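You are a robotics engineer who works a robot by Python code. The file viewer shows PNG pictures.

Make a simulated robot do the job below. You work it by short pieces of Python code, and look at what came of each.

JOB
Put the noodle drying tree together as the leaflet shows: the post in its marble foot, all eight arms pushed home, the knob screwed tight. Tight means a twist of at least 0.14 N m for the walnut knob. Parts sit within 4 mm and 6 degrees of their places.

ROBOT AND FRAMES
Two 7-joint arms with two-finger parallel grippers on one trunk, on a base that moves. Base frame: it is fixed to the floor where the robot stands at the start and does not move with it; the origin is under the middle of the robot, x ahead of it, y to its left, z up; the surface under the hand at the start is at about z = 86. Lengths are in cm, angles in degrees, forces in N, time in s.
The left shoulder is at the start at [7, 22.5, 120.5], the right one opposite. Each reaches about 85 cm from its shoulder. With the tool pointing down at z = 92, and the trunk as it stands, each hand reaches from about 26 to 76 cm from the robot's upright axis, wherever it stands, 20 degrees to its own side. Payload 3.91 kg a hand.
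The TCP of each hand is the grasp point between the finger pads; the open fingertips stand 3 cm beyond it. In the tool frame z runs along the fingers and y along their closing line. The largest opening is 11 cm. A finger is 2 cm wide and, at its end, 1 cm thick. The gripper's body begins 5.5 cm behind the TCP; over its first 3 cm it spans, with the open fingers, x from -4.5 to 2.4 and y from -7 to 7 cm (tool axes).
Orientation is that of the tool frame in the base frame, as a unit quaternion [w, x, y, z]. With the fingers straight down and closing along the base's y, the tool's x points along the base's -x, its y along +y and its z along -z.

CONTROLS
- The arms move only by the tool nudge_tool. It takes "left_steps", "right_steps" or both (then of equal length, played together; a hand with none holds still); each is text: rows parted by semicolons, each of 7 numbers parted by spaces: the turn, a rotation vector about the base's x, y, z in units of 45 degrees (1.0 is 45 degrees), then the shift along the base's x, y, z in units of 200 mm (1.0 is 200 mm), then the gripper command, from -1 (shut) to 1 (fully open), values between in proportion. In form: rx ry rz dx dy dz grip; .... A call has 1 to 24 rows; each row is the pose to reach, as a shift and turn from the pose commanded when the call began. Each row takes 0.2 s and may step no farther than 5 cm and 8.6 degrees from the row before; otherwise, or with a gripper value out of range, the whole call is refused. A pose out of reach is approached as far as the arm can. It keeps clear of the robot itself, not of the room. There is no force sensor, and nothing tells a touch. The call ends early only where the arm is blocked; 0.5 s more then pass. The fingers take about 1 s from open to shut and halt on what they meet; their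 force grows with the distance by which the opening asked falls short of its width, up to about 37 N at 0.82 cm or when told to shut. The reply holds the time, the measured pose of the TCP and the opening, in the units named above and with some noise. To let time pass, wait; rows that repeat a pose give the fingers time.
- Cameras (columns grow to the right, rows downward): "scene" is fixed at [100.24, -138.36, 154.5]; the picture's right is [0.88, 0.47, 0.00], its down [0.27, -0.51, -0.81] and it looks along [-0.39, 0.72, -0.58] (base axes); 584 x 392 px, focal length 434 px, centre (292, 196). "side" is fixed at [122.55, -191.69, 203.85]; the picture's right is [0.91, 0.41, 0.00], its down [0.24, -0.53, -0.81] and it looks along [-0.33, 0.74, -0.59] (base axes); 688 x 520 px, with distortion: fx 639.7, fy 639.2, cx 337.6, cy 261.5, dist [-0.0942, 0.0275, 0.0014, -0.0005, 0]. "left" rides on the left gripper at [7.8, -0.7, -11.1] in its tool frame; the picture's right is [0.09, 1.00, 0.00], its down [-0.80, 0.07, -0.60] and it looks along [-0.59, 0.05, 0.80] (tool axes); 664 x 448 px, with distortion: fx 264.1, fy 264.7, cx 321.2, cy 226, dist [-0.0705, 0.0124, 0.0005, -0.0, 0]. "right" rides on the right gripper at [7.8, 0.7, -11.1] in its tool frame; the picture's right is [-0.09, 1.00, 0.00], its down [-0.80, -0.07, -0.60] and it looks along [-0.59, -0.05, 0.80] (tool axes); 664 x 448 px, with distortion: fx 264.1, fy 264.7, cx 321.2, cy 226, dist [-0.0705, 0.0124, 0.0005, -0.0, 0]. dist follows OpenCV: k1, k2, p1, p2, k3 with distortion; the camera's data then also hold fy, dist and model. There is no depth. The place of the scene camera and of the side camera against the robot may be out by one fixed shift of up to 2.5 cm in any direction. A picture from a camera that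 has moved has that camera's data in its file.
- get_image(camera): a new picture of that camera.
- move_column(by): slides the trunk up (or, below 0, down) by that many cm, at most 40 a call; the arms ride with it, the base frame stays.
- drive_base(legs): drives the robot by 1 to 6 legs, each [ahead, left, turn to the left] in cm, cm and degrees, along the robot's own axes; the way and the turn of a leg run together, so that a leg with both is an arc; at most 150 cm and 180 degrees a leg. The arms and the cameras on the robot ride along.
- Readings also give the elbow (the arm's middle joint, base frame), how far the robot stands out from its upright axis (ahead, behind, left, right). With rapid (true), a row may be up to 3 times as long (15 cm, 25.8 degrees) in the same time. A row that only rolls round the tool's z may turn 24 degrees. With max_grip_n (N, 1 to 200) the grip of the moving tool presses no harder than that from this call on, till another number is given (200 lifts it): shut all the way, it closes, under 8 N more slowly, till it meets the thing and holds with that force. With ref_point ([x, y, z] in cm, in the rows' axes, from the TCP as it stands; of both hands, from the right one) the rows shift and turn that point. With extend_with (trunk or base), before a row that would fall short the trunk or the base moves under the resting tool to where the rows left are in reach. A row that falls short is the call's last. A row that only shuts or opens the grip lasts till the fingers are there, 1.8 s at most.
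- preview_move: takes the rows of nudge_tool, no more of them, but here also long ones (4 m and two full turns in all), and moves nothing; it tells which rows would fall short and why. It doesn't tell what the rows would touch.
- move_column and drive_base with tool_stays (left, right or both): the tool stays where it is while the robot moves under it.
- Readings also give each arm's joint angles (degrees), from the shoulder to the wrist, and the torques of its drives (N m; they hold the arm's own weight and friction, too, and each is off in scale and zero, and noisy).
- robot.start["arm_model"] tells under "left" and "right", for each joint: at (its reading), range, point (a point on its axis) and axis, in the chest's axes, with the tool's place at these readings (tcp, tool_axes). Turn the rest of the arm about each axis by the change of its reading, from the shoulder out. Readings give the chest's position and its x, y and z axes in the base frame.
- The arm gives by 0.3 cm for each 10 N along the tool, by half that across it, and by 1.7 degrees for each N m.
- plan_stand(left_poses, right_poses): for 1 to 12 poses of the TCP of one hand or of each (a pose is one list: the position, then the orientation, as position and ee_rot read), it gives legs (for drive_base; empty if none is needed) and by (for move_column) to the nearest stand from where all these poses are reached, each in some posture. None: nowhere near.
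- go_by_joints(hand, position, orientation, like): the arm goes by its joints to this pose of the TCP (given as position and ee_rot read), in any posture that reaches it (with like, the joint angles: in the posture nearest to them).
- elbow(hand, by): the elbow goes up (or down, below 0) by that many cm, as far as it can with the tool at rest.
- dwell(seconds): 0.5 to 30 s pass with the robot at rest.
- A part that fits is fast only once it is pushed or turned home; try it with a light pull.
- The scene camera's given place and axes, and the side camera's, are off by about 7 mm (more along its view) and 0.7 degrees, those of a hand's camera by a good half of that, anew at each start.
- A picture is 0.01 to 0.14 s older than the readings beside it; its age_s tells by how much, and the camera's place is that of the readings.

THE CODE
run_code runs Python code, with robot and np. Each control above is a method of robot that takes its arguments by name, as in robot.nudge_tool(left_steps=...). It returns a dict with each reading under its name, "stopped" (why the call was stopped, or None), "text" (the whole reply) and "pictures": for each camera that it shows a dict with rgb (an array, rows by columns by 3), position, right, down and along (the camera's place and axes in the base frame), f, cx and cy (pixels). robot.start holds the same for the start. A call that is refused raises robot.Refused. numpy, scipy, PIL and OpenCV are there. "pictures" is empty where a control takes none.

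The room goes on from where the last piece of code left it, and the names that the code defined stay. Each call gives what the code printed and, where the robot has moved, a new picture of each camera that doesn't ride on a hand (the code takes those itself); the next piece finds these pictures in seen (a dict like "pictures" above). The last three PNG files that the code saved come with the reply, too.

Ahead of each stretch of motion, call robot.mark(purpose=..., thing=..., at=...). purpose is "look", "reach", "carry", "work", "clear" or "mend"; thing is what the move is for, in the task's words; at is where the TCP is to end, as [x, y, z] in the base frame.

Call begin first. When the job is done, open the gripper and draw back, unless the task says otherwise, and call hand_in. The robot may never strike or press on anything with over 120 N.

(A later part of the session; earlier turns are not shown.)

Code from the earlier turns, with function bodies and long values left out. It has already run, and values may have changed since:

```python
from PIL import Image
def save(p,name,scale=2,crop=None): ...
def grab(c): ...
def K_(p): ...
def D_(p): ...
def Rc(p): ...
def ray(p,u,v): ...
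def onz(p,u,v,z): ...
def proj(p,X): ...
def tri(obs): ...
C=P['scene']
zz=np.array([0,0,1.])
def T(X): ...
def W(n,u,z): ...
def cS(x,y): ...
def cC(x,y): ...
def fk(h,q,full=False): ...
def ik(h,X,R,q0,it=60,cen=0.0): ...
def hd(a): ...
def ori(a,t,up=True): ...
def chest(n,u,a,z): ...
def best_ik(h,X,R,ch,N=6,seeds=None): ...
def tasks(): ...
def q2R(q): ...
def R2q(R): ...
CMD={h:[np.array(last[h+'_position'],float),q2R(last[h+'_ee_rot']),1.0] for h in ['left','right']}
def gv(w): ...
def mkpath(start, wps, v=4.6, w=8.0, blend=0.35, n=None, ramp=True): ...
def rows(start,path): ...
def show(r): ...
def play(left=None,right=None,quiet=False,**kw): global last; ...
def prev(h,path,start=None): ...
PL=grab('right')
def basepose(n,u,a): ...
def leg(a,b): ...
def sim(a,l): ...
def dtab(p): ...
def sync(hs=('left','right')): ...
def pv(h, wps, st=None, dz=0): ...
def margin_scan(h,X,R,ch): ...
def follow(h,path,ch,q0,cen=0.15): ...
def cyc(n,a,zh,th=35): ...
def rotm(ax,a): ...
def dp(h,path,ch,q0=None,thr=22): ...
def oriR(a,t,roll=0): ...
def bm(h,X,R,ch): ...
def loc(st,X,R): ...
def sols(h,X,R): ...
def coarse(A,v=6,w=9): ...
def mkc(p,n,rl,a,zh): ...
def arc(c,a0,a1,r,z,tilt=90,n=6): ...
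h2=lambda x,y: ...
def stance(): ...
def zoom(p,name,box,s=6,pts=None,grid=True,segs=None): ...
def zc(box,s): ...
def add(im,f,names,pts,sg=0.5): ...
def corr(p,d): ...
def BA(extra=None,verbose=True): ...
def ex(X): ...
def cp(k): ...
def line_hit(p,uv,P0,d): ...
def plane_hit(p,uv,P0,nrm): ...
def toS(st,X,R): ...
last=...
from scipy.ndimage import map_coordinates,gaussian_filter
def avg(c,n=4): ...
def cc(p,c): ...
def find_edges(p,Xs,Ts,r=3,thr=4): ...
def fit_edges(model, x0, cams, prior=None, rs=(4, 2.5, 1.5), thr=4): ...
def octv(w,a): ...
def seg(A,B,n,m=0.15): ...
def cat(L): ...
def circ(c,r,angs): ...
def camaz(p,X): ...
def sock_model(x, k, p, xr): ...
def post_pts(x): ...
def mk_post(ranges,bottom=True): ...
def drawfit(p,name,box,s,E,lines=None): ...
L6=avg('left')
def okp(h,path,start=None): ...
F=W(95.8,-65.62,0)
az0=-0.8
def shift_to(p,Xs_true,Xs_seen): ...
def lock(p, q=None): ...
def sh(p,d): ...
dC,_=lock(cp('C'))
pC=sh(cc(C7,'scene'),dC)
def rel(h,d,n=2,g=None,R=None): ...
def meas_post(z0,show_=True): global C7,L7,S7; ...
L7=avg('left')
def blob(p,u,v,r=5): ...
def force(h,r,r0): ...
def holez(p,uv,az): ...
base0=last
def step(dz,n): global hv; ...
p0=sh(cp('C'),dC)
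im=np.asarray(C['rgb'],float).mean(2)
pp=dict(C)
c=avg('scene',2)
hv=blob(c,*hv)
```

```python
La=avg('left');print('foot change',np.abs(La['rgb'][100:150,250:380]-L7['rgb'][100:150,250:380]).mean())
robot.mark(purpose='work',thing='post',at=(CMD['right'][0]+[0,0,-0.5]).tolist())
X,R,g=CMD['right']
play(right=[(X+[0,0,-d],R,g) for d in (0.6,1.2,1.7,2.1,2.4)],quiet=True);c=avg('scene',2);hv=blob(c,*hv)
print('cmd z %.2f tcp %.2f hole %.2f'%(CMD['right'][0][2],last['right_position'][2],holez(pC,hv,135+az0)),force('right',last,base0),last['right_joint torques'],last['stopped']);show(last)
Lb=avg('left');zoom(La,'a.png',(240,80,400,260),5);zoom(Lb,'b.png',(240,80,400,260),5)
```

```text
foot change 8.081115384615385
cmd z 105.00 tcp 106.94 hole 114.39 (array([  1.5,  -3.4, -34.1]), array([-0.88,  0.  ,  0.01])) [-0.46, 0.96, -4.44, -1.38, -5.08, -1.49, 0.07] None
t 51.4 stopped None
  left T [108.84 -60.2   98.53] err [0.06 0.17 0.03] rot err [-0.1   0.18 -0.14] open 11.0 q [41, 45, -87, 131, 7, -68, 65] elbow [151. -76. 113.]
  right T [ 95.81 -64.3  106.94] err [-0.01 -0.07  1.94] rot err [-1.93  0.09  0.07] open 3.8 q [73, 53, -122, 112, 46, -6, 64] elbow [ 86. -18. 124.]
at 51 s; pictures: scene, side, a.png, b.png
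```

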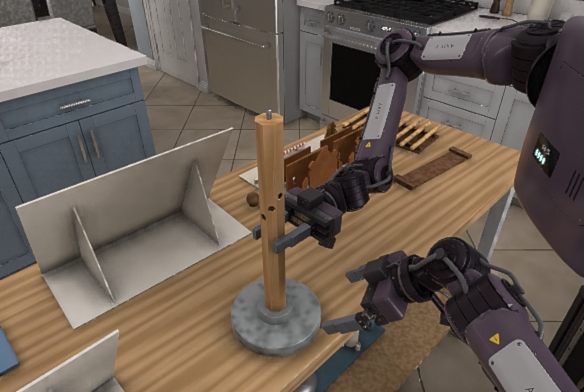

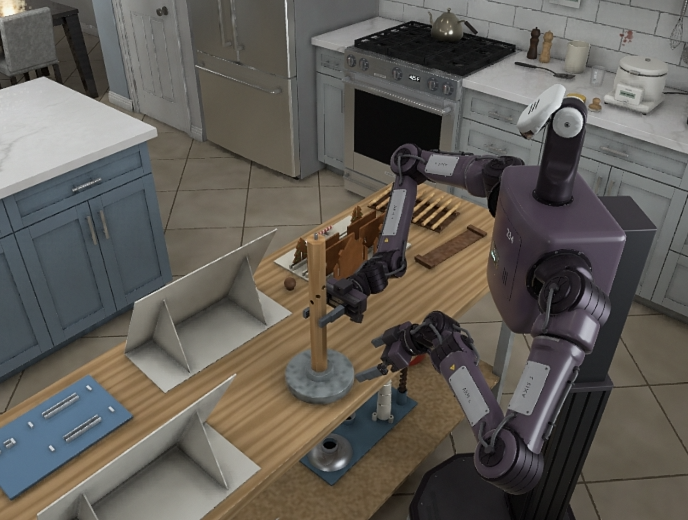

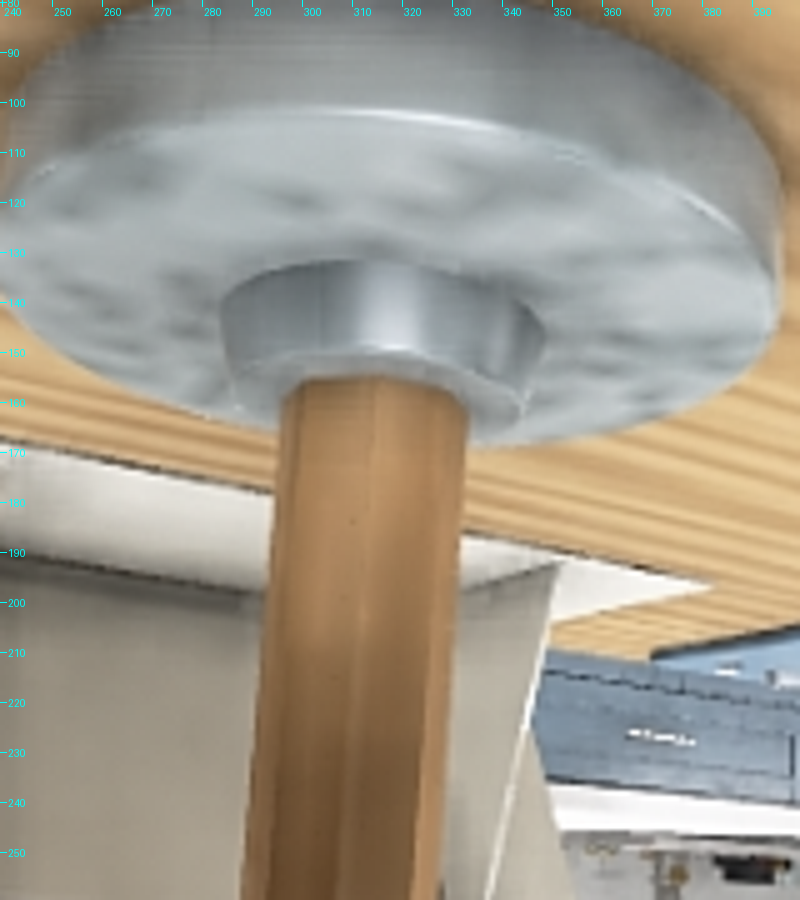

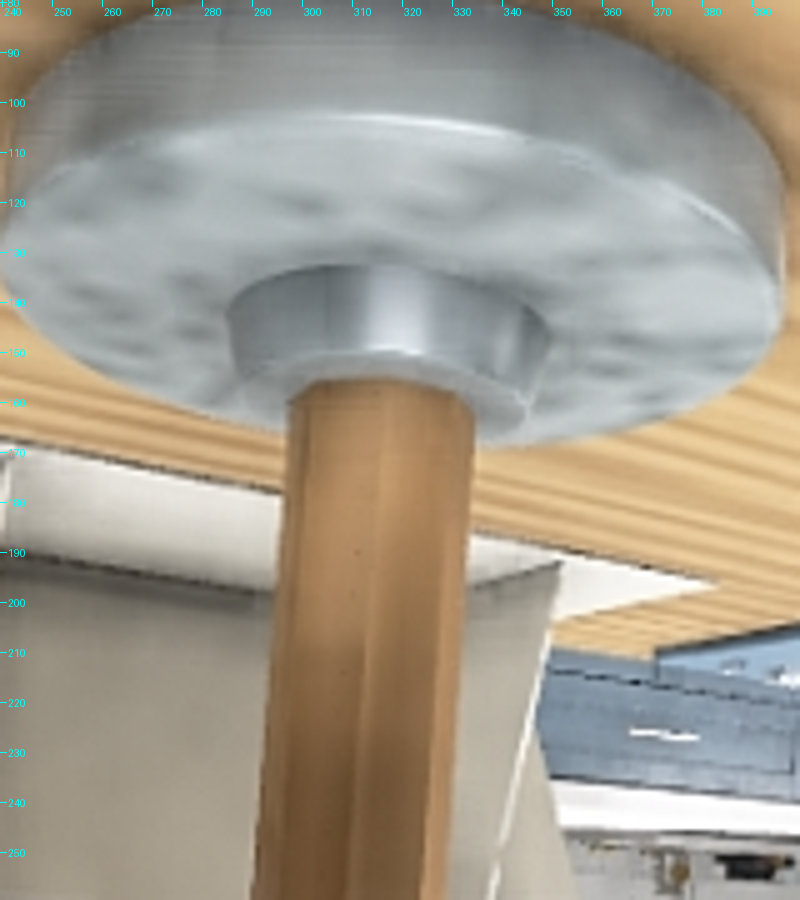

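```python
cL6=cc(L6,'left');cPL=cc(PL,'right');cS0=cp('S');cC0=cp('C');cR0=cp('Rr');cR1=cp('PR1');cL2=cp('PL2');cL1=cp('PL1')
fl=lambda x,y:(663-(100+(x+.5)/3-.5),447-(150+(y+.5)/3-.5))
def t3(n,ob): X,r=tri(ob);print(n,T(X),r);return X
LA=t3('leaf top L',[(cS0,*h2(553,457)),(cC0,233,128),(cL2,*h2(1033,558))])
LB=t3('leaf top R',[(cS0,*h2(271,603)),(cC0,17,207),(cPL,*fl(1135,78))])
LC=t3('leaf bot L',[(cPL,*fl(349,848)),(cR0,*h2(203,86))])
LD=onz(cPL,*fl(1270,683),86.1);print('leaf bot R',T(LD),T(onz(cPL,*fl(349,848),86.1)))
LE=t3('leaf2 top',[(cS0,*h2(470,748)),(cC0,118,330),(cL6,*h2(1295,605))]);LF=onz(cL6,*h2(1069,192),86.1);print('leaf2 bot',T(LF))
t3('gable peak A',[(cR1,*h2(173,484)),(cL1,*h2(562,457)),(cL6,*h2(409,470))][:2])
t3('roof A corner',[(cR1,*h2(70,347)),(cR0,*h2(361,417))]);t3('wall A corner',[(cR1,*h2(73,246)),(cR0,*h2(379,329))]);t3('roof B corner',[(cR1,*h2(611,433)),(cR0,*h2(835,497))]);t3('wall B',[(cR1,*h2(614,338)),(cL1,*h2(612,372))])
t3('gable A shoulder',[(cR1,*h2(124,436)),(cC0,*zc((210,170),6)(580,38))]);
def sph_model(x,k,p,xr):
    c=W(*x[:3]);d=c-p['position'];D=np.linalg.norm(d);d/=D;e1=np.cross(d,zz);e1/=np.linalg.norm(e1);e2=np.cross(e1,d);a=np.radians(np.arange(-20,201,10));r=x[3]
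    rr=r*np.sqrt(1-(r/D)**2);return c-d*r*r/D+rr*(np.outer(np.cos(a),e1)+np.outer(np.sin(a),e2)),-np.outer(np.sin(a),e1)+np.outer(np.cos(a),e2)
xk,sd,E,md=fit_edges(sph_model,[64.1,-44.7,87.9,1.75],[cL6,cPL,cR0,cR1,cC0]);print('knob',xk,sd,md)
drawfit(L6,'a.png',(270,155,300,185),20,[E[0]]);drawfit(PL,'b.png',(455,60,505,105),14,[E[1]])
```

```text
leaf top L [ 82.02 -62.54 118.22] [4.63, 2.46, 6.91]
leaf top R [ 67.18 -94.03 112.83] [0.41, 0.28, 0.67]
leaf bot L [ 53.7  -51.61  86.5 ] [0.03, 0.03]
leaf bot R [ 52.14 -93.86  86.1 ] [ 53.99 -51.46  86.1 ]
leaf2 top [100.23 -93.52 112.56] [0.09, 0.08, 0.16]
leaf2 bot [ 85.04 -93.6   86.1 ]
gable peak A [ 75.62 -30.33 101.6 ] [0.02, 0.02]
roof A corner [ 69.73 -37.81  97.33] [0.05, 0.05]
wall A corner [ 64.12 -37.03  95.39] [0.01, 0.01]
roof B corner [69.63 -4.45 97.16] [0.09, 0.09]
wall B [63.76 -5.35 95.98] [0.1, 0.1]
gable A shoulder [ 76.35 -37.26  97.12] [0.17, 0.17]
knob [ 64.15 -44.66  87.98   1.75] [0.01 0.01 0.02 0.01] 0.3141523030848688
at 51 s; pictures: a.png, b.png
```

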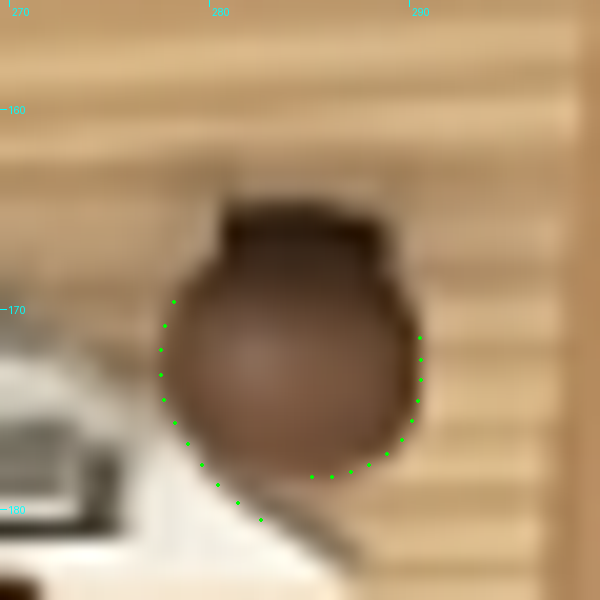

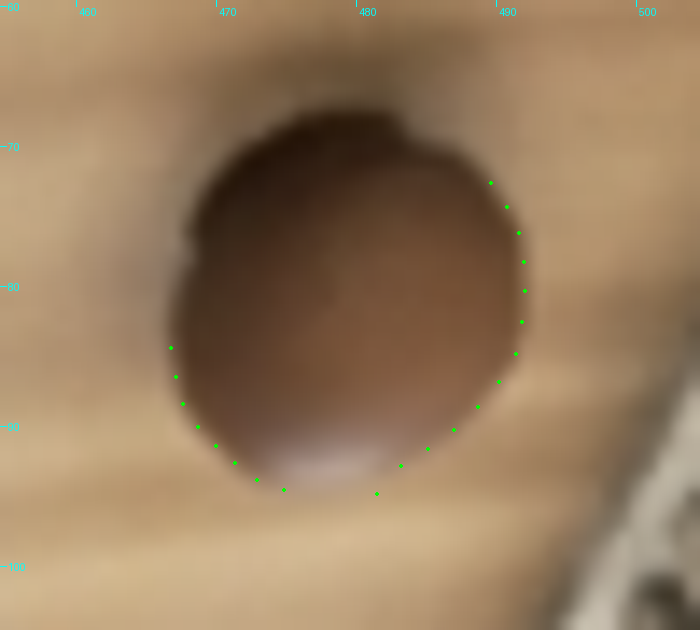

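```python
def quad(a,b,c,d,st=1.0):
    a,b,c,d=[W(*x) for x in (a,b,c,d)];m=int(np.linalg.norm(b-a)/st)+2;k=int(np.linalg.norm(d-a)/st)+2
    s,t=np.meshgrid(np.linspace(0,1,m),np.linspace(0,1,k));s=s.ravel()[:,None];t=t.ravel()[:,None]
    return (1-t)*((1-s)*a+s*b)+t*((1-s)*d+s*c)
def vq(n,u0,u1,z): return quad((n,u0,86),(n,u1,86),(n,u1,z),(n,u0,z))
ENV={'leaf1':quad((53.8,-51.5,86),(52.1,-93.9,86),(67.3,-94,112.9),(69.3,-52,112.9)),
 'leaf2':quad((85,-93.5,86),(85,-136,86),(100.3,-136,112.8),(100.3,-93.4,112.8)),
 'ginger':np.vstack([vq(58,-38,-4,95),vq(64,-37.3,-5,96),vq(69.7,-38,-4.2,97.4),vq(75.8,-37.5,-4.5,98),vq(75.7,-34,-26,101.7),vq(75.7,-16,-8,101.7)])}
def boxd(Pt,lo,hi):
    d=np.maximum(np.array(lo)-Pt,Pt-np.array(hi));return (np.linalg.norm(np.maximum(d,0),axis=1)+np.minimum(d.max(1),0)).min()
def capd(Pt,a,b,r):
    d=b-a;s=np.clip((Pt-a)@d/(d@d),0,1);return np.linalg.norm(Pt-a-np.outer(s,d),axis=1).min()-r
def hand_boxes(h,g):
    o=max((g+1)/4*11,0.6);sy=0.7 if h=='right' else -0.7
    return [((-1,o,-5.5),(1,o+1.5,3)),((-1,-o-1.5,-5.5),(1,-o,3)),((-4.5,-2,-8.5),(2.4,2,-5.5)),((-2.4,-7,-8.5),(2.4,7,-5.5)),((-3.5,-7,-12),(3.5,7,-8.5)),((6.2,sy-2,-14.3),(10.8,sy+2,-9.7))]
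def clear(h,X,R,g,Pt,q=None,ch=None):
    Pl=(Pt-X)@R;d=[boxd(Pl,*b) for b in hand_boxes(h,g)]+[capd(Pt,X-12*R[:,2],X-19*R[:,2],4.5)]
    if q is not None:
        _,_,pts,_=fk(h,q,True);pts=ch[0]+pts@ch[1].T
        d+=[capd(Pt,pts[5],pts[4],4.5),capd(Pt,pts[4],pts[3],5),capd(Pt,pts[3],pts[1],5.5)]
    return min(d),int(np.argmin(d))
def curch(dz=0):
    s=stance();return chest(*s,last['chest position'][2]+dz)
def check(h,path,env,ch=None,q0=None,pr=True):
    ch=ch or curch();v,Q=dp(h,path,ch,q0=q0,thr=28);out={}
    for k,Pt in env.items():
        ds=[clear(h,X,R,g,Pt,Q[i] if v>=0 else None,ch) for i,(X,R,g) in enumerate(path)];i=int(np.argmin([d[0] for d in ds]));out[k]=(round(float(ds[i][0]),1),i,ds[i][1])
    if pr: print(h,'margin',round(float(v)),out,Q[[0,-1]].round().astype(int).tolist() if v>=0 else Q if v<-1.5 else '')
    return v,Q,out
def cyl(c,r,z0,z1): return np.array([c+r*hd(a)+z*zz for a in range(0,360,45) for z in np.arange(z0,z1+.1,1)])
ENV['post']=cyl(F,2.0,90,129)
K=W(64.15,-44.66,88.0)
X,R,g=CMD['right'];Xn=X.copy();Xn[2]=106.9
go=gv(7)
pa=[(Xn-[0,0,1.0],R,-1),(Xn,R,-1),(Xn,R,go)]
pb=mkpath([Xn,R,go],[(Xn+7*hd(0),R,go),(W(84,-46,111),ori(179,45,False),go),(W(71,-43.5,109),ori(0,0),go),(K+13*zz,ori(0,0),go)],blend=0.6)
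pc=mkpath(list(pb[-1]),[(K+1.75*zz,ori(0,0),go)],v=3)
check('right',pb+pc,ENV,q0=np.array(last['right_joint angles']));print(len(pb),okp('right',pa+pb+pc))
for a in (0,76,-60,-120,-200): print(a,bm('right',F+133.5*zz,ori(a,0),curch(14)))
```

```text
right margin -1 {'leaf1': (2.6, 20, 2), 'leaf2': (27.0, 0, 0), 'ginger': (3.3, 22, 4), 'post': (1.5, 0, 1)} 
17 True
0 (18, [135, 6, -129, 84, -63, 48, 119])
76 (12, [139, 4, -135, 86, -54, 51, -160])
-60 (18, [135, 6, -129, 84, -63, 48, 59])
-120 (18, [135, 6, -129, 84, -63, 48, -1])
-200 (19, [134, 7, -128, 83, -65, 47, -82])
at 51 s; pictures: scene, side
```

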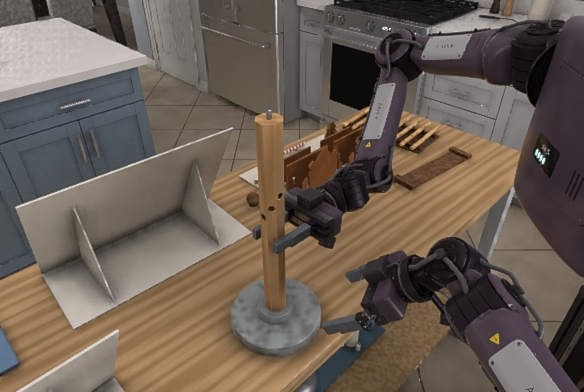

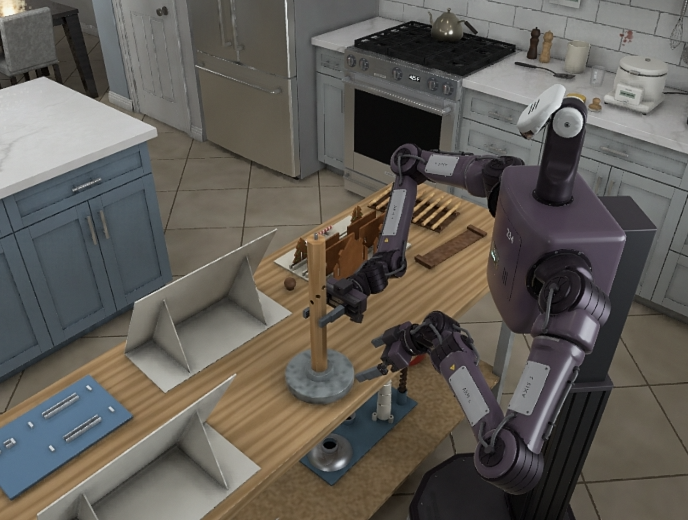

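```python
robot.mark(purpose='clear',thing='post',at=(Xn+7*hd(0)).tolist())
play(right=pa,quiet=True);print(last['right_opening'])
robot.mark(purpose='reach',thing='knob',at=(K+1.75*zz).tolist())
play(right=pb)
R8=avg('right');C8=avg('scene');S8=avg('side');L8=avg('left');save(R8,'r.png')
p=cc(R8,'right');xk2,sd,E,md=fit_edges(sph_model,[64.15,-44.66,88,1.72],[p],prior=np.array([1,1,.05,.3]));print(xk2,md);drawfit(R8,'a.png',(280,90,370,170),9,E)
```

```text
6.97
t 57.5 stopped None
  left T [108.61 -60.15  98.53] err [-0.17  0.22  0.03] rot err [-0.1   0.18 -0.14] open 11.0 q [40, 45, -87, 131, 8, -68, 63] elbow [151. -76. 113.]
  right T [ 64.19 -44.9  101.14] err [ 0.04 -0.24  0.14] rot err [-0.14 -0.19  0.05] open 6.97 q [103, 40, -127, 54, -72, 25, 61] elbow [ 85. -25. 134.]
[ 64.11 -44.56  88.     1.73] 0.15252891035777585
at 58 s; pictures: scene, side, r.png, a.png
```

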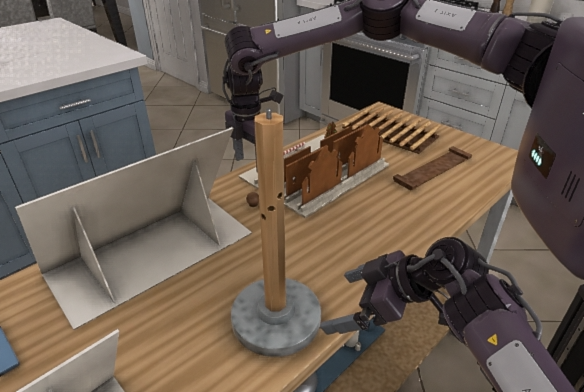

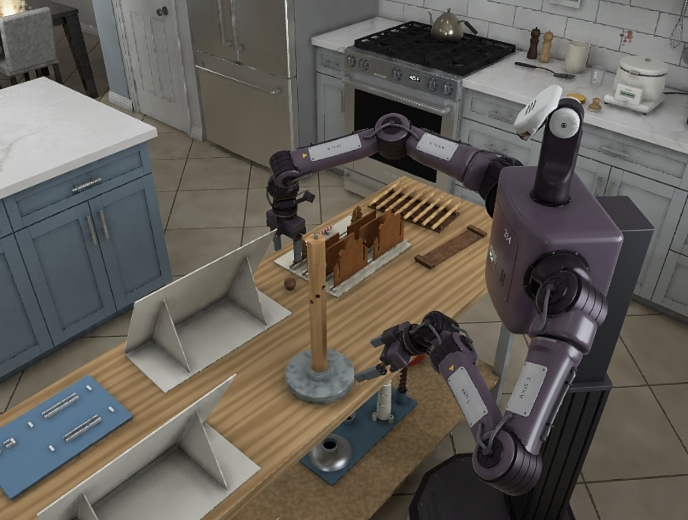

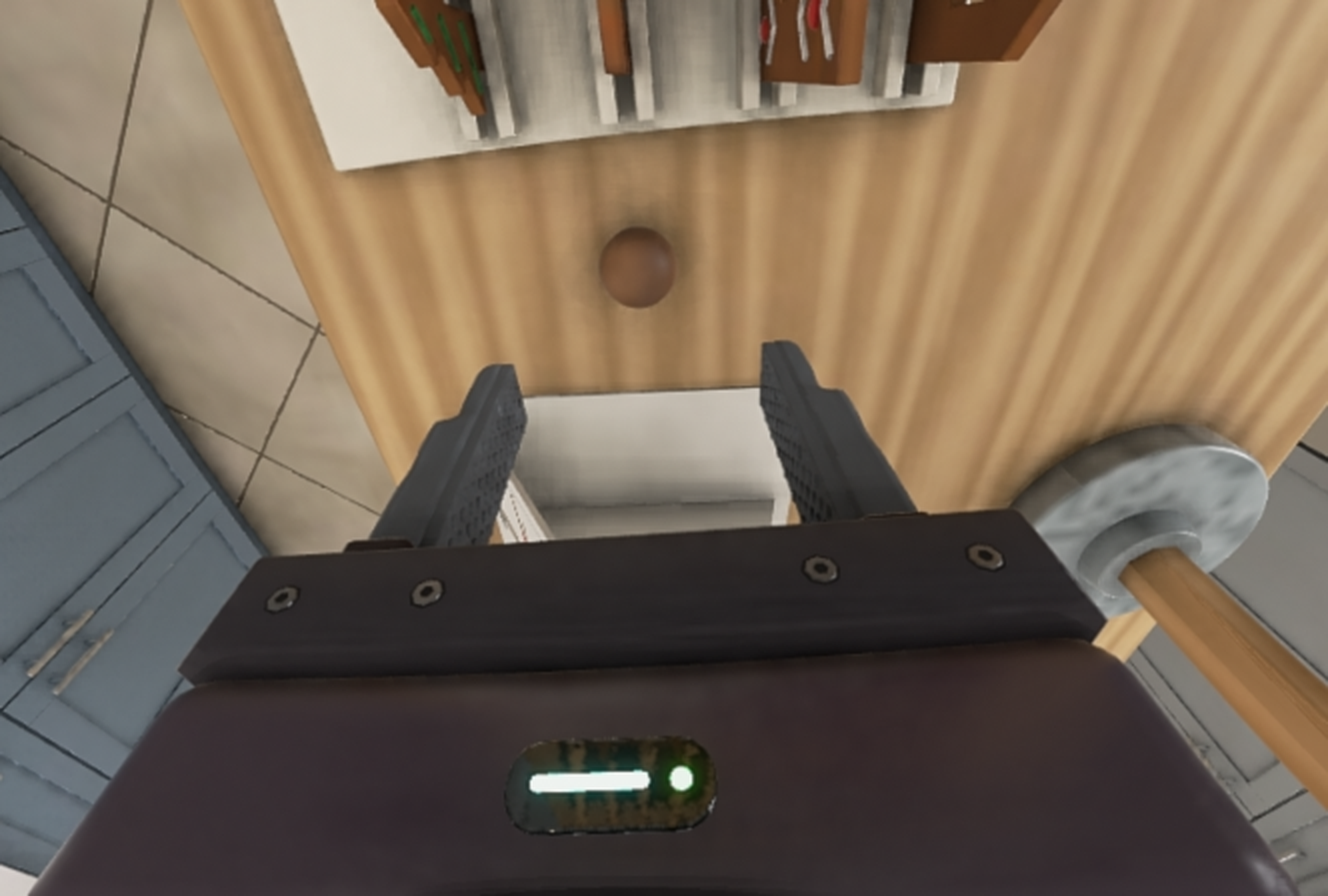

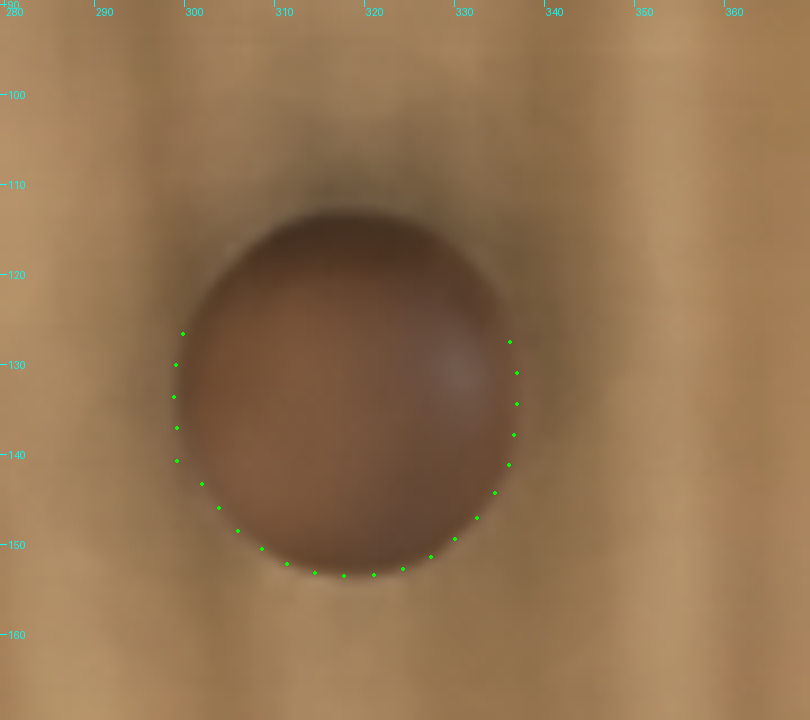

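```python
K=W(64.11,-44.56,88.0)
def err(h): return np.array(last[h+'_position'])-CMD[h][0]
Xk=K+1.7*zz-err('right')*0.8
pc=mkpath(CMD['right'],[(Xk,ori(0,0),gv(5.5))],v=3)
if okp('right',pc):
    robot.mark(purpose='reach',thing='knob',at=Xk.tolist())
    play(right=pc)
    R9=avg('right');p=cc(R9,'right');xk2,sd,E,md=fit_edges(sph_model,[64.11,-44.56,88,1.73],[p],prior=np.array([1,1,.5,.02]));print(xk2,md)
    print('in tool',q2R(last['right_ee_rot']).T@(W(*xk2[:3])-last['right_position']));save(R9,'r.png')
```

```text
t 59.2 stopped None
  left T [108.78 -60.18  98.46] err [ 0.    0.19 -0.04] rot err [-0.1   0.18 -0.14] open 11.0 q [40, 45, -87, 132, 8, -68, 63] elbow [151. -76. 113.]
  right T [ 64.19 -44.54  89.67] err [ 0.11 -0.18  0.08] rot err [ 0.19 -0.14  0.05] open 5.58 q [87, 35, -125, 44, -61, 24, 61] elbow [ 85. -27. 128.]
[ 63.12 -43.55  87.88   1.73] 0.188235809227534
in tool [ 0.99 -1.08  1.79]
at 59 s; pictures: scene, side, r.png
```

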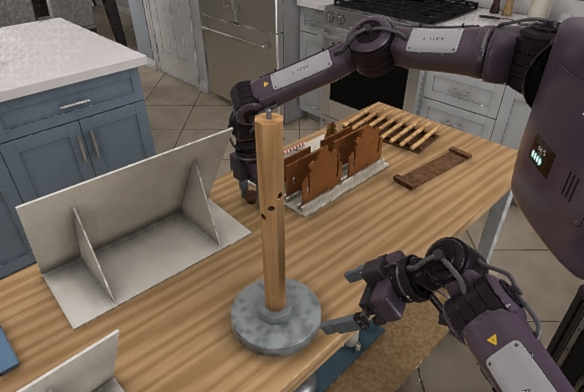

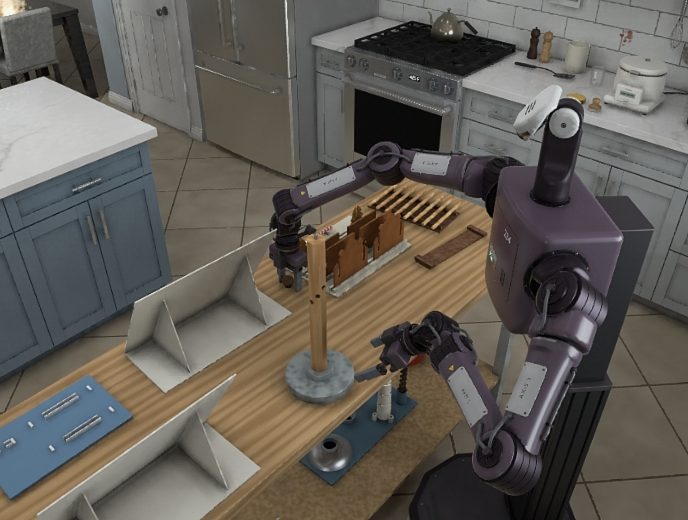

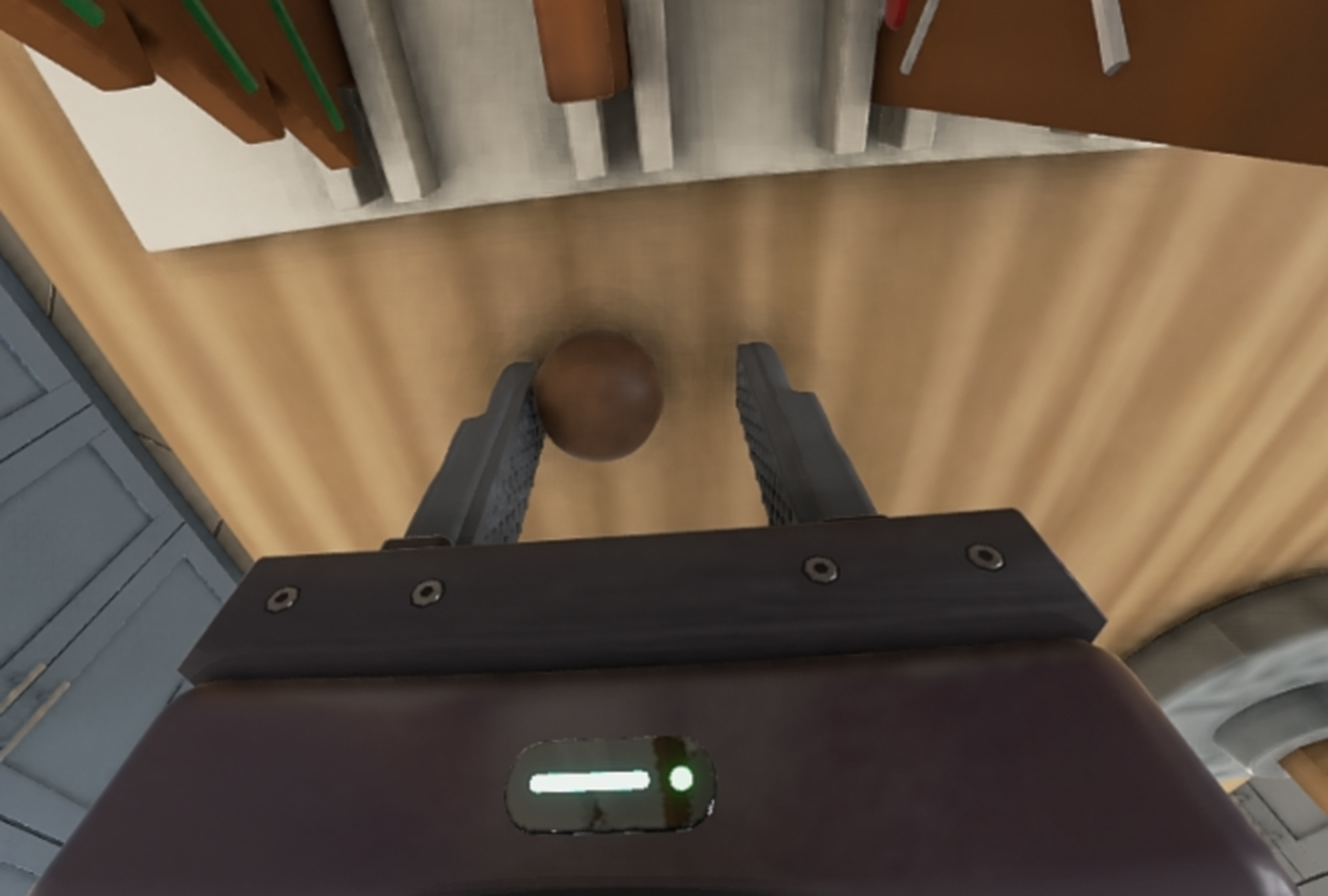

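```python
C9=avg('scene');S9=avg('side')
def pair(ps,name,box,s,gain=1.0):
    ims=[]
    for p in ps:
        q=dict(p);q['rgb']=np.clip(np.asarray(p['rgb'],float)*gain,0,255);zoom(q,'_t.png',box,s);ims.append(Image.open('_t.png').copy())
    o=Image.new('RGB',(sum(i.width for i in ims),ims[0].height));x=0
    for i in ims: o.paste(i,(x,0));x+=i.width
    o.save(name);import os;os.remove('_t.png')
pair([C8,C9],'a.png',(228,170,272,220),15,1.4);pair([S8,S9],'b.png',(268,258,312,302),15,1.4);pair([R9],'c.png',(250,150,390,250),9,1.6)
print(last['text'])
```

```text
t: 59.2
left_position: [85.32, -90.42, 98.46]
left_ee_rot: [0.015, 0.912, 0.033, -0.408]
left_opening: 11.0
left_joint angles: [40.2, 45.3, -87.3, 131.5, 8.2, -68.5, 63.1]
left_joint torques: [9.96, 1.73, 3.78, 7.11, 0.65, 0.24, 0.02]
left_elbow: [120.45, -118.71, 113.25]
right_position: [47.6, -61.96, 89.67]
right_ee_rot: [0.0, 0.807, 0.59, 0.002]
right_opening: 5.58
right_joint angles: [86.9, 35.1, -125.2, 43.6, -60.8, 23.9, 61.2]
right_joint torques: [19.44, -0.24, 4.69, -3.43, 0.02, 0.01, 0.06]
right_elbow: [73.11, -51.99, 127.87]
right joints allow a turn about the tool's z of: [130.0, -240.0]
trunk travel left (down, up): [-79.7, 14.3]
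robot x, y, heading: [119.52, -71.02, -152.0]
stands out: [65.2, 26.5, 48.8, 49.3]
chest position: [119.32, -71.24, 130.22]
chest axes: [[-0.884, -0.4674, -0.0039], [0.4674, -0.8841, 0.0009], [-0.0039, -0.001, 1.0]]
at 59 s; pictures: a.png, b.png, c.png
```

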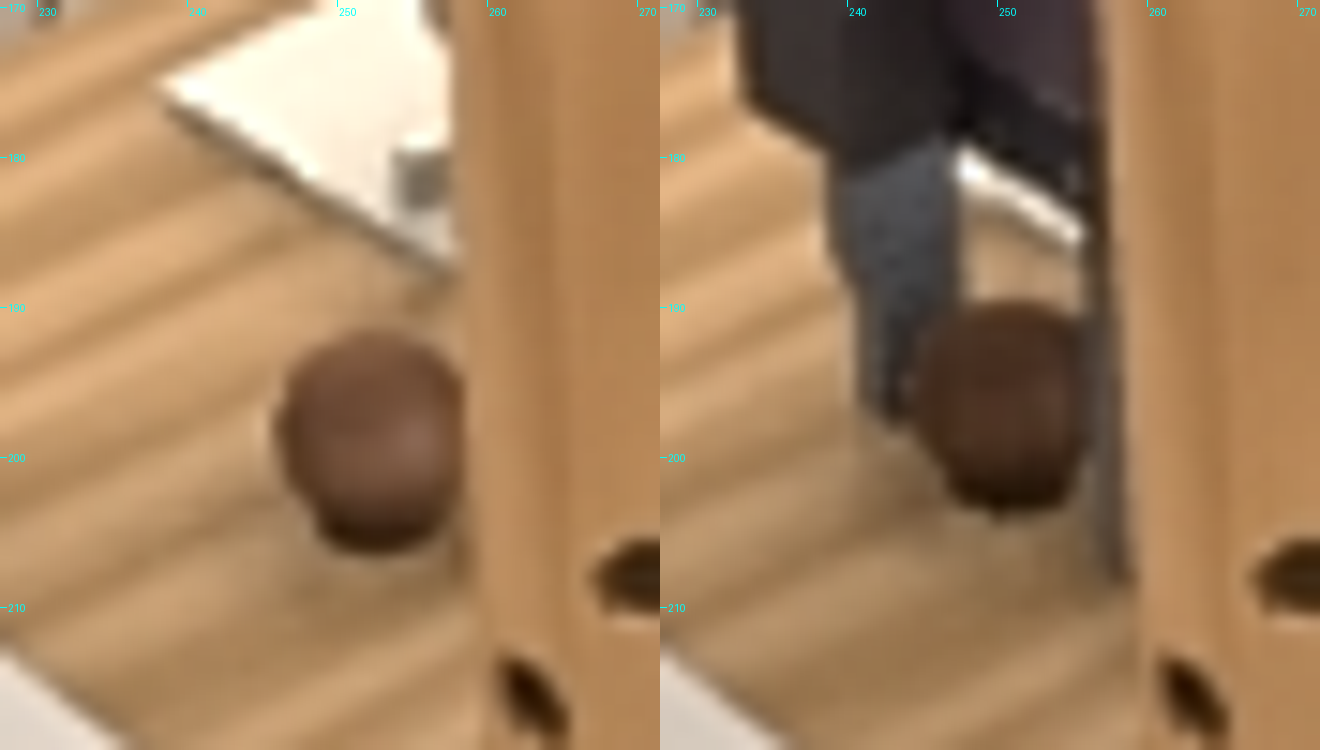

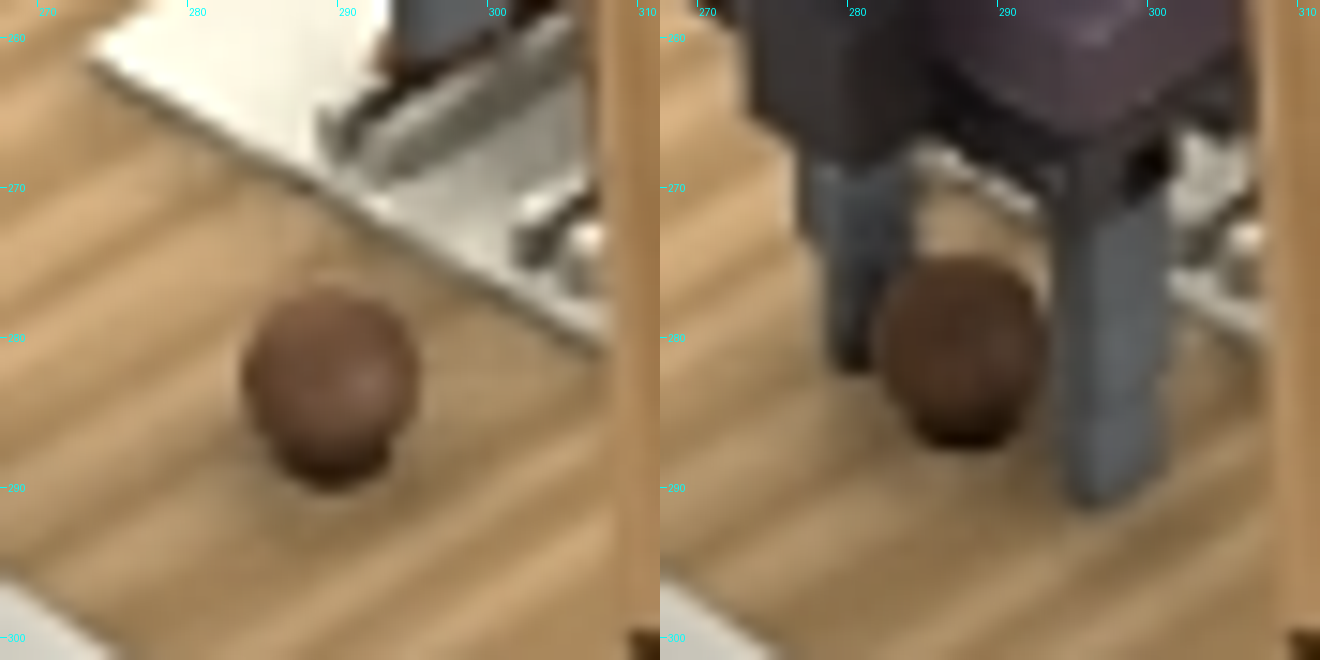

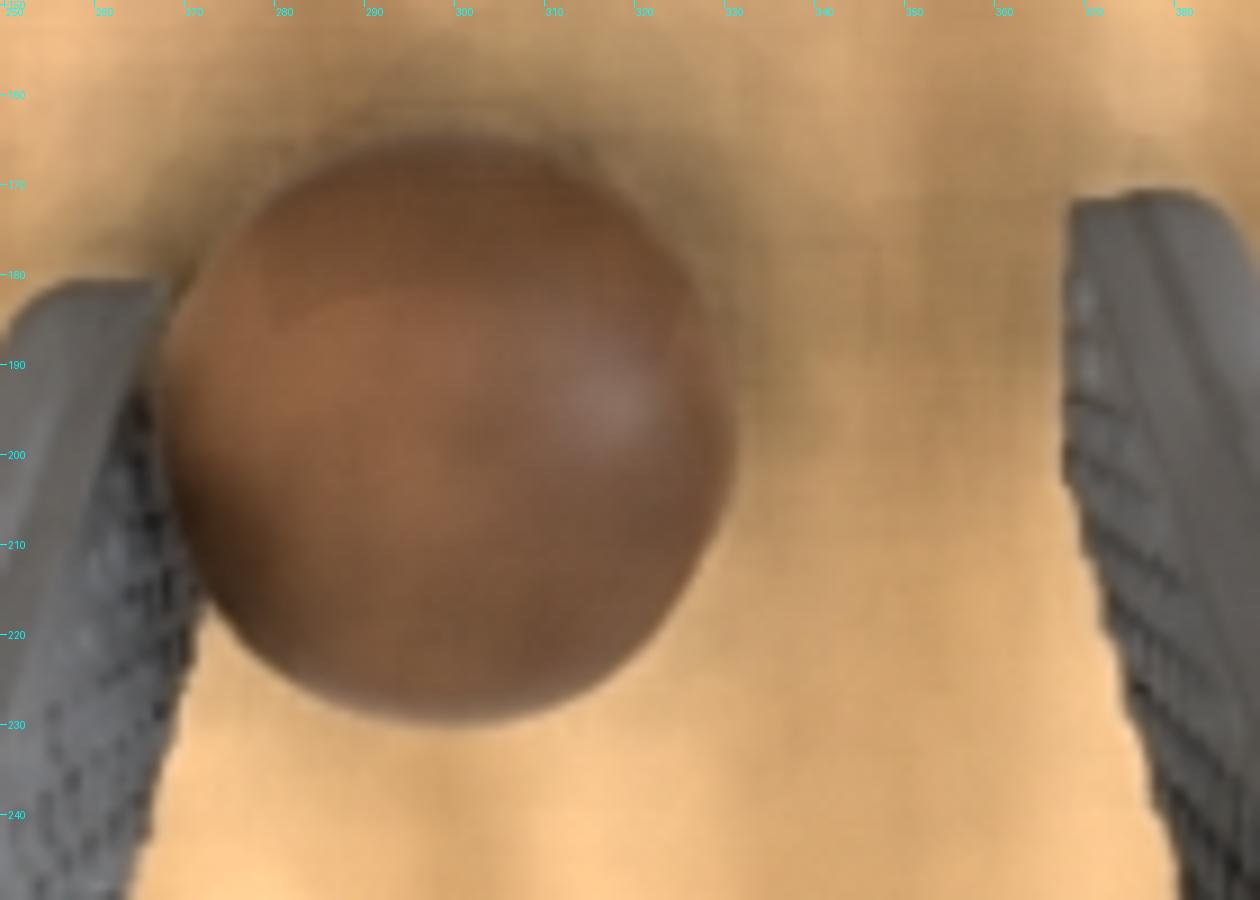

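```python
def mk_sph(angs):
    def m(x,k,p,xr):
        c=W(*x[:3]);d=c-p['position'];D=np.linalg.norm(d);d/=D;e1=np.cross(d,zz);e1/=np.linalg.norm(e1);e2=np.cross(e1,d);a=np.radians(angs[k]);r=x[3]
        rr=r*np.sqrt(1-(r/D)**2);return c-d*r*r/D+rr*(np.outer(np.cos(a),e1)+np.outer(np.sin(a),e2)),-np.outer(np.sin(a),e1)+np.outer(np.cos(a),e2)
    return m
full=np.arange(0,360,10)
for nm,ps,x0 in [('before',[cc(R8,'right'),cc(C8,'scene'),cc(S8,'side')],[64.1,-44.6,88,1.73]),('after',[cc(R9,'right'),cc(C9,'scene'),cc(S9,'side')],[63.1,-43.6,88,1.73])]:
    x,sd,E,md=fit_edges(mk_sph([full,np.arange(60,201,10),np.arange(-10,201,10)]),x0,ps,rs=(2.5,1.5));print(nm,x,sd,md)
    for k in (1,2):
        y,sd,E1,md=fit_edges(mk_sph([[np.arange(60,201,10),np.arange(-10,201,10)][k-1]]),x,[ps[k]],prior=np.array([1,1,1,.01]),rs=(1.5,));uv=proj(ps[k],W(*y[:3]))[0]
        im=np.asarray(ps[k]['rgb'],float).mean(2);print('  ',k,uv,[round(float(map_coordinates(im,[[uv[1]+d],[uv[0]]],order=1)[0])) for d in np.arange(5,11,.5)])
    x1,sd,E,md=fit_edges(mk_sph([full]),x,ps[:1],prior=np.array([1,1,1,.002]),rs=(2.5,1.5));print('  right only',x1,md)
```

```text
before [ 64.11 -44.62  87.73   1.77] [0.01 0.01 0.04 0.01] 0.30866531994448443
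   1 [252.63 198.44] [40, 36, 30, 25, 27, 30, 51, 74, 81, 86, 85, 83]
   2 [289.6  282.94] [31, 25, 19, 27, 36, 58, 80, 81, 80, 78, 77, 78]
  right only [ 64.12 -44.62  87.69   1.77] 0.1509079807908044
after [ 62.98 -44.07  87.46   1.9 ] [0.02 0.02 0.04 0.01] 0.46151649105230497
   1 [251.84 196.76] [19, 17, 17, 26, 43, 58, 70, 77, 79, 79, 78, 78]
   2 [287.69 281.15] [16, 12, 17, 42, 61, 67, 71, 71, 71, 70, 71, 72]
  right only [ 62.95 -44.2   87.37   1.9 ] 0.5516199605482217
at 59 s; pictures: none, as the robot has not moved
```

```python
pR9=cc(R9,'right');o,d=ray(pR9,299.3,197.5);x0=np.r_[T(o+14.2*d),1.73]
x1,sd,E,md=fit_edges(mk_sph([full]),x0,[pR9],prior=np.array([1,1,1,.002]),rs=(3,2,1.5));print('after',x1,md,'dist',np.linalg.norm(W(*x1[:3])-o))
print('in tool',q2R(last['right_ee_rot']).T@(W(*x1[:3])-last['right_position']))
pR8=cc(R8,'right');xb,sd,E,md=fit_edges(mk_sph([full]),[64.1,-44.6,88,1.73],[pR8],prior=np.array([1,1,1,.002]),rs=(3,2,1.5));print('before',xb,md,np.linalg.norm(W(*xb[:3])-pR8['position']))
for nm,p in (('scene',cc(C9,'scene')),('side',cc(S9,'side'))): print(nm,proj(p,W(*xb[:3]))[0],proj(p,W(*x1[:3]))[0])
a=np.radians(np.arange(0,361,15))
def circ2(uv,r): return [(uv[0]+r*np.cos(t),uv[1]+r*np.sin(t)) for t in a]
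for nm,p8,p9,box,u8,u9,r in [('a.png',C8,C9,(240,186,264,210),(252.6,198.4),(251.4,196.5),6.9),('b.png',S8,S9,(277,270,301,294),(289.6,282.9),(287.7,280.9),6.0)]:
    ims=[]
    for p,u in ((p8,u8),(p9,u9)):
        q=dict(p);q['rgb']=255*np.clip(np.asarray(p['rgb'],float)/160,0,1)**0.7;zoom(q,nm,box,26,segs=[circ2(u,r)]);ims.append(Image.open(nm).copy())
    o_=Image.new('RGB',(1248,624));o_.paste(ims[0],(0,0));o_.paste(ims[1],(624,0));o_.save(nm)
```

```text
after [ 63.06 -43.91  88.3    1.73] 0.2331597800408961 dist 14.31325539945288
in tool [ 0.63 -1.14  1.37]
before [ 64.14 -44.44  88.3    1.73] 0.15157009669976682 24.847741101920086
scene [253.73 196.79] [252.6  194.24]
side [290.45 281.39] [289.15 279.06]
at 59 s; pictures: a.png, b.png
```

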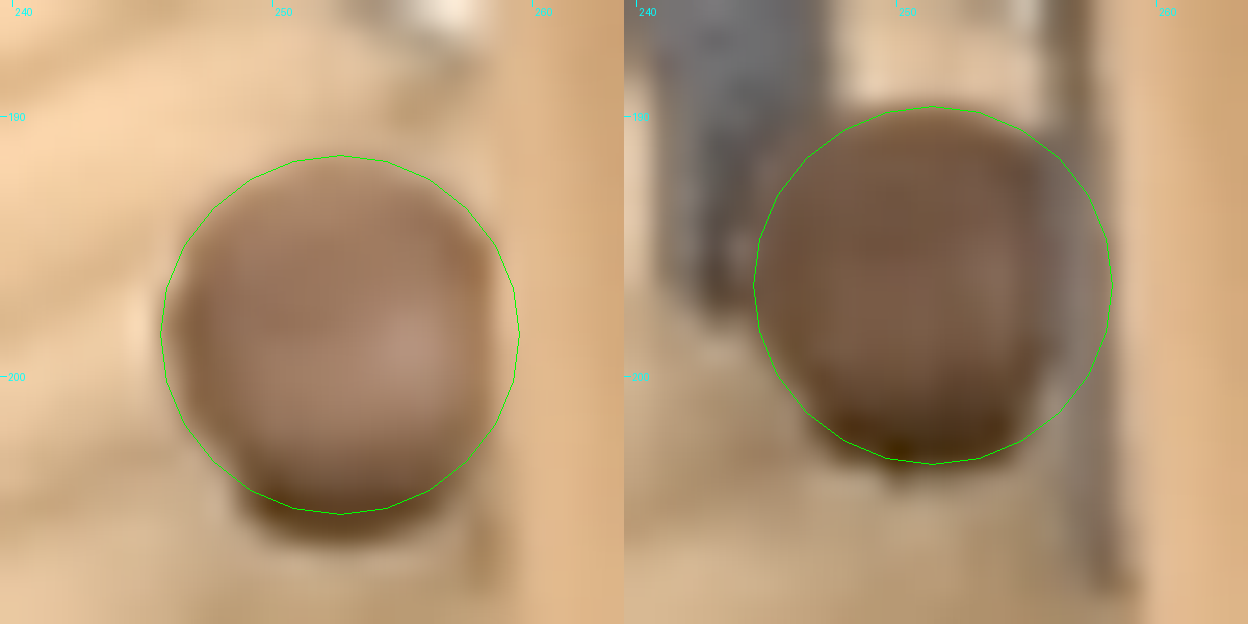

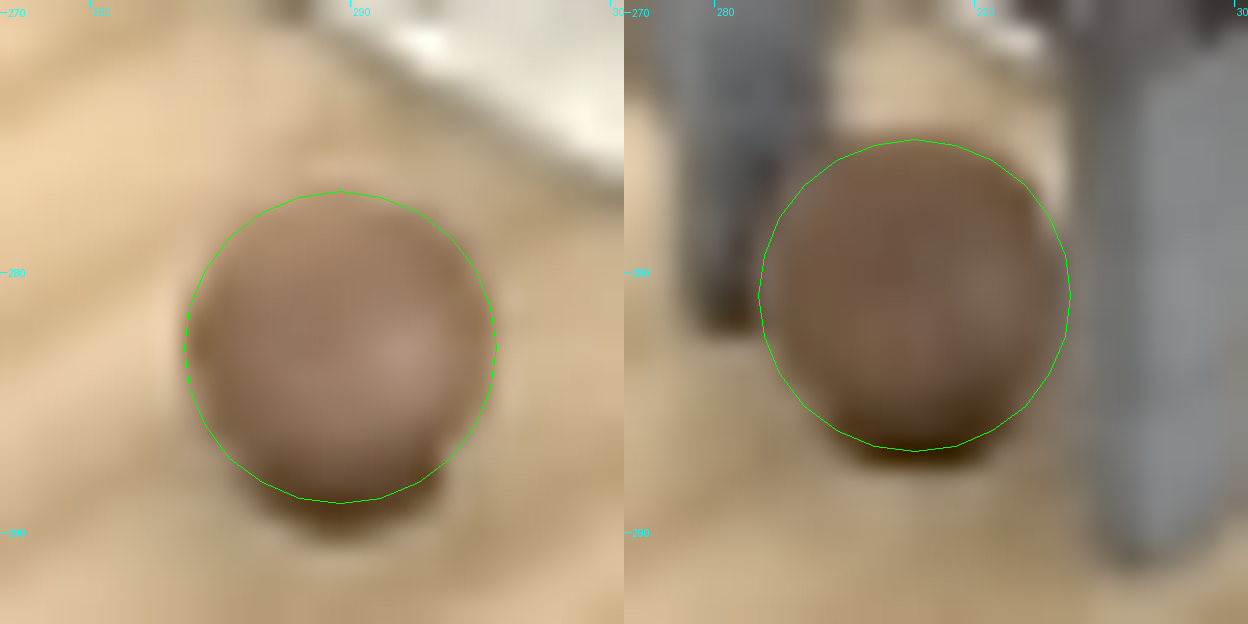

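```python
m=mk_sph([np.arange(0,360,10)]);Xs,Ts=m(x1,0,pR9,x1);e=find_edges(pR9,Xs,Ts,r=3.5,thr=2);uv=proj(pR9,Xs);c0=uv.mean(0)
print(np.c_[np.degrees(np.arctan2(-(uv-c0)[:,1],(uv-c0)[:,0])).round(),(np.linalg.norm(e[0]-c0,axis=1)-np.linalg.norm(uv-c0,axis=1)).round(1)].T)
def neck(c,ax,h=2.05,a=1.05):
    e1=np.cross(ax,[1,0,0]);e1/=np.linalg.norm(e1);e2=np.cross(ax,e1);t=np.radians(np.arange(0,361,15));return c+h*ax+a*(np.outer(np.cos(t),e1)+np.outer(np.sin(t),e2))
c1=W(*x1[:3]);tl=W(0.41,-0.2,-0.89)
q=dict(R9);q['rgb']=np.clip(R9['rgb']*1.6,0,255);zoom(q,'a.png',(255,155,345,240),12,segs=[proj(pR9,neck(c1,-zz)),proj(pR9,neck(c1,tl))])
```

```text
[[ 172.  -178.  -167.  -157.  -147.  -137.  -127.  -117.  -107.   -97.
   -87.   -77.   -68.   -58.   -48.   -38.   -28.   -18.    -8.     2.
    12.    22.    32.    42.    52.    62.    72.    82.    92.   102.
   112.   122.   132.   142.   152.   162. ]
 [   3.1    0.4   -1.3   -1.1   -0.9   -0.1    0.     0.1   -0.    -0.1
    -0.     0.2    0.3    0.3   -0.    -0.5   -0.7   -0.4    0.2    0.
    -1.6    3.     0.    -0.5    0.5   -0.5    0.9    0.8    0.5    0.1
    -0.3   -0.2   -0.9    0.2   -0.1    0.2]]
at 59 s; pictures: a.png
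```

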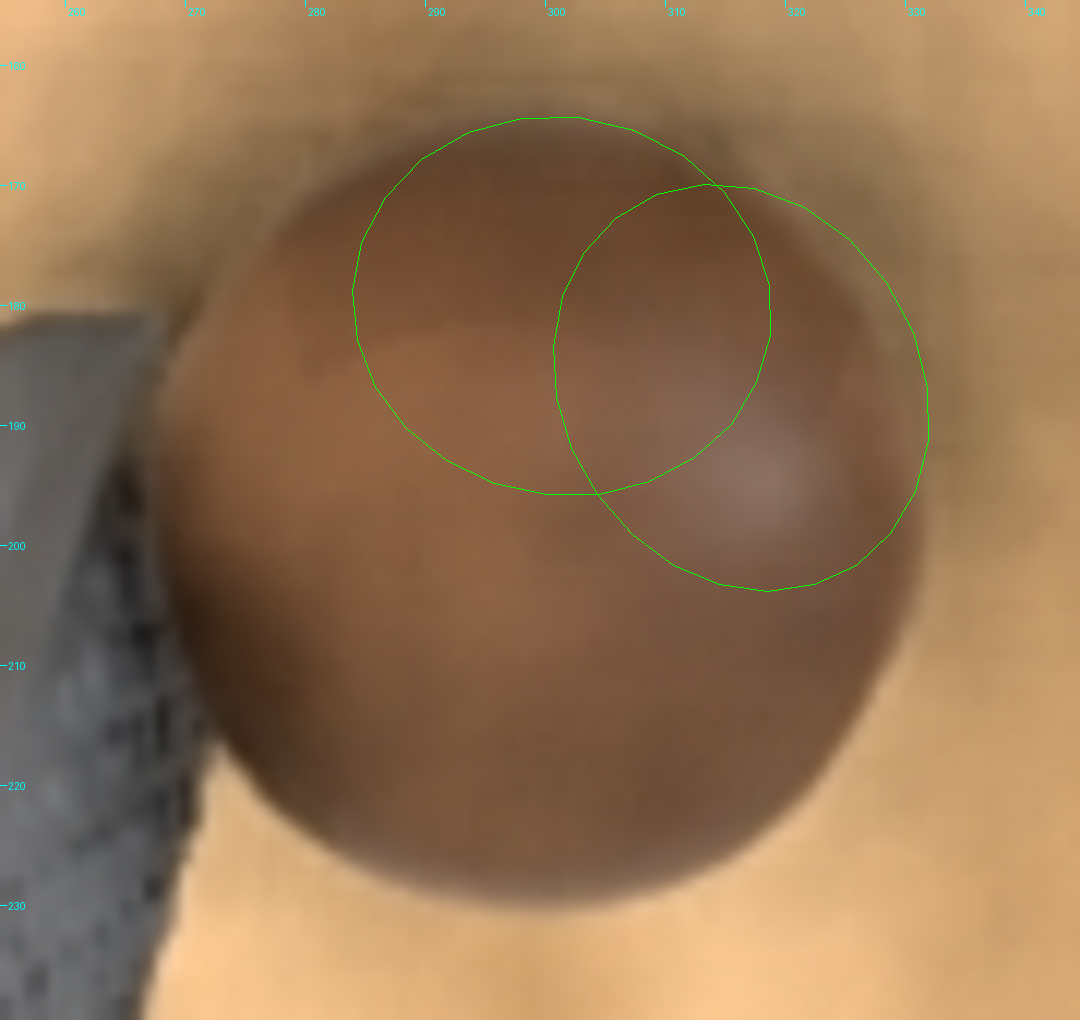

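```python
robot.mark(purpose='mend',thing='knob',at=(CMD['right'][0]+W(-1.12,0.5,0)).tolist())
play(right=rel('right',W(-1.12,0.5,0),4))
def ball_in_hand(x0t=(0,0,1.5),show_='a.png',angs=full):
    Rq=avg('right');p=cc(Rq,'right');Rt=q2R(last['right_ee_rot']);Xt=np.array(last['right_position'])
    x,sd,E,md=fit_edges(mk_sph([angs]),np.r_[T(Xt+Rt@np.array(x0t)),1.73],[p],prior=np.array([1,1,1,.002]),rs=(6,4,2,1.5))
    t=Rt.T@(W(*x[:3])-Xt);print('ball',x,'in tool',t,round(md,2))
    if show_: drawfit(Rq,show_,(260,130,390,270),8,E)
    return t,Rq
t,R10=ball_in_hand()
```

```text
t 60.3 stopped None
  left T [108.76 -60.22  98.45] err [-0.02  0.16 -0.05] rot err [-0.1   0.18 -0.14] open 11.0 q [40, 45, -87, 132, 8, -68, 63] elbow [151. -76. 113.]
  right T [ 62.98 -43.8   89.7 ] err [0.02 0.07 0.11] rot err [ 0.19 -0.14  0.05] open 5.58 q [86, 34, -126, 39, -61, 26, 59] elbow [ 86. -28. 127.]
ball [ 62.72 -43.8   88.22   1.73] in tool [-0.01 -0.26  1.48] 0.22
at 60 s; pictures: scene, side, a.png
```

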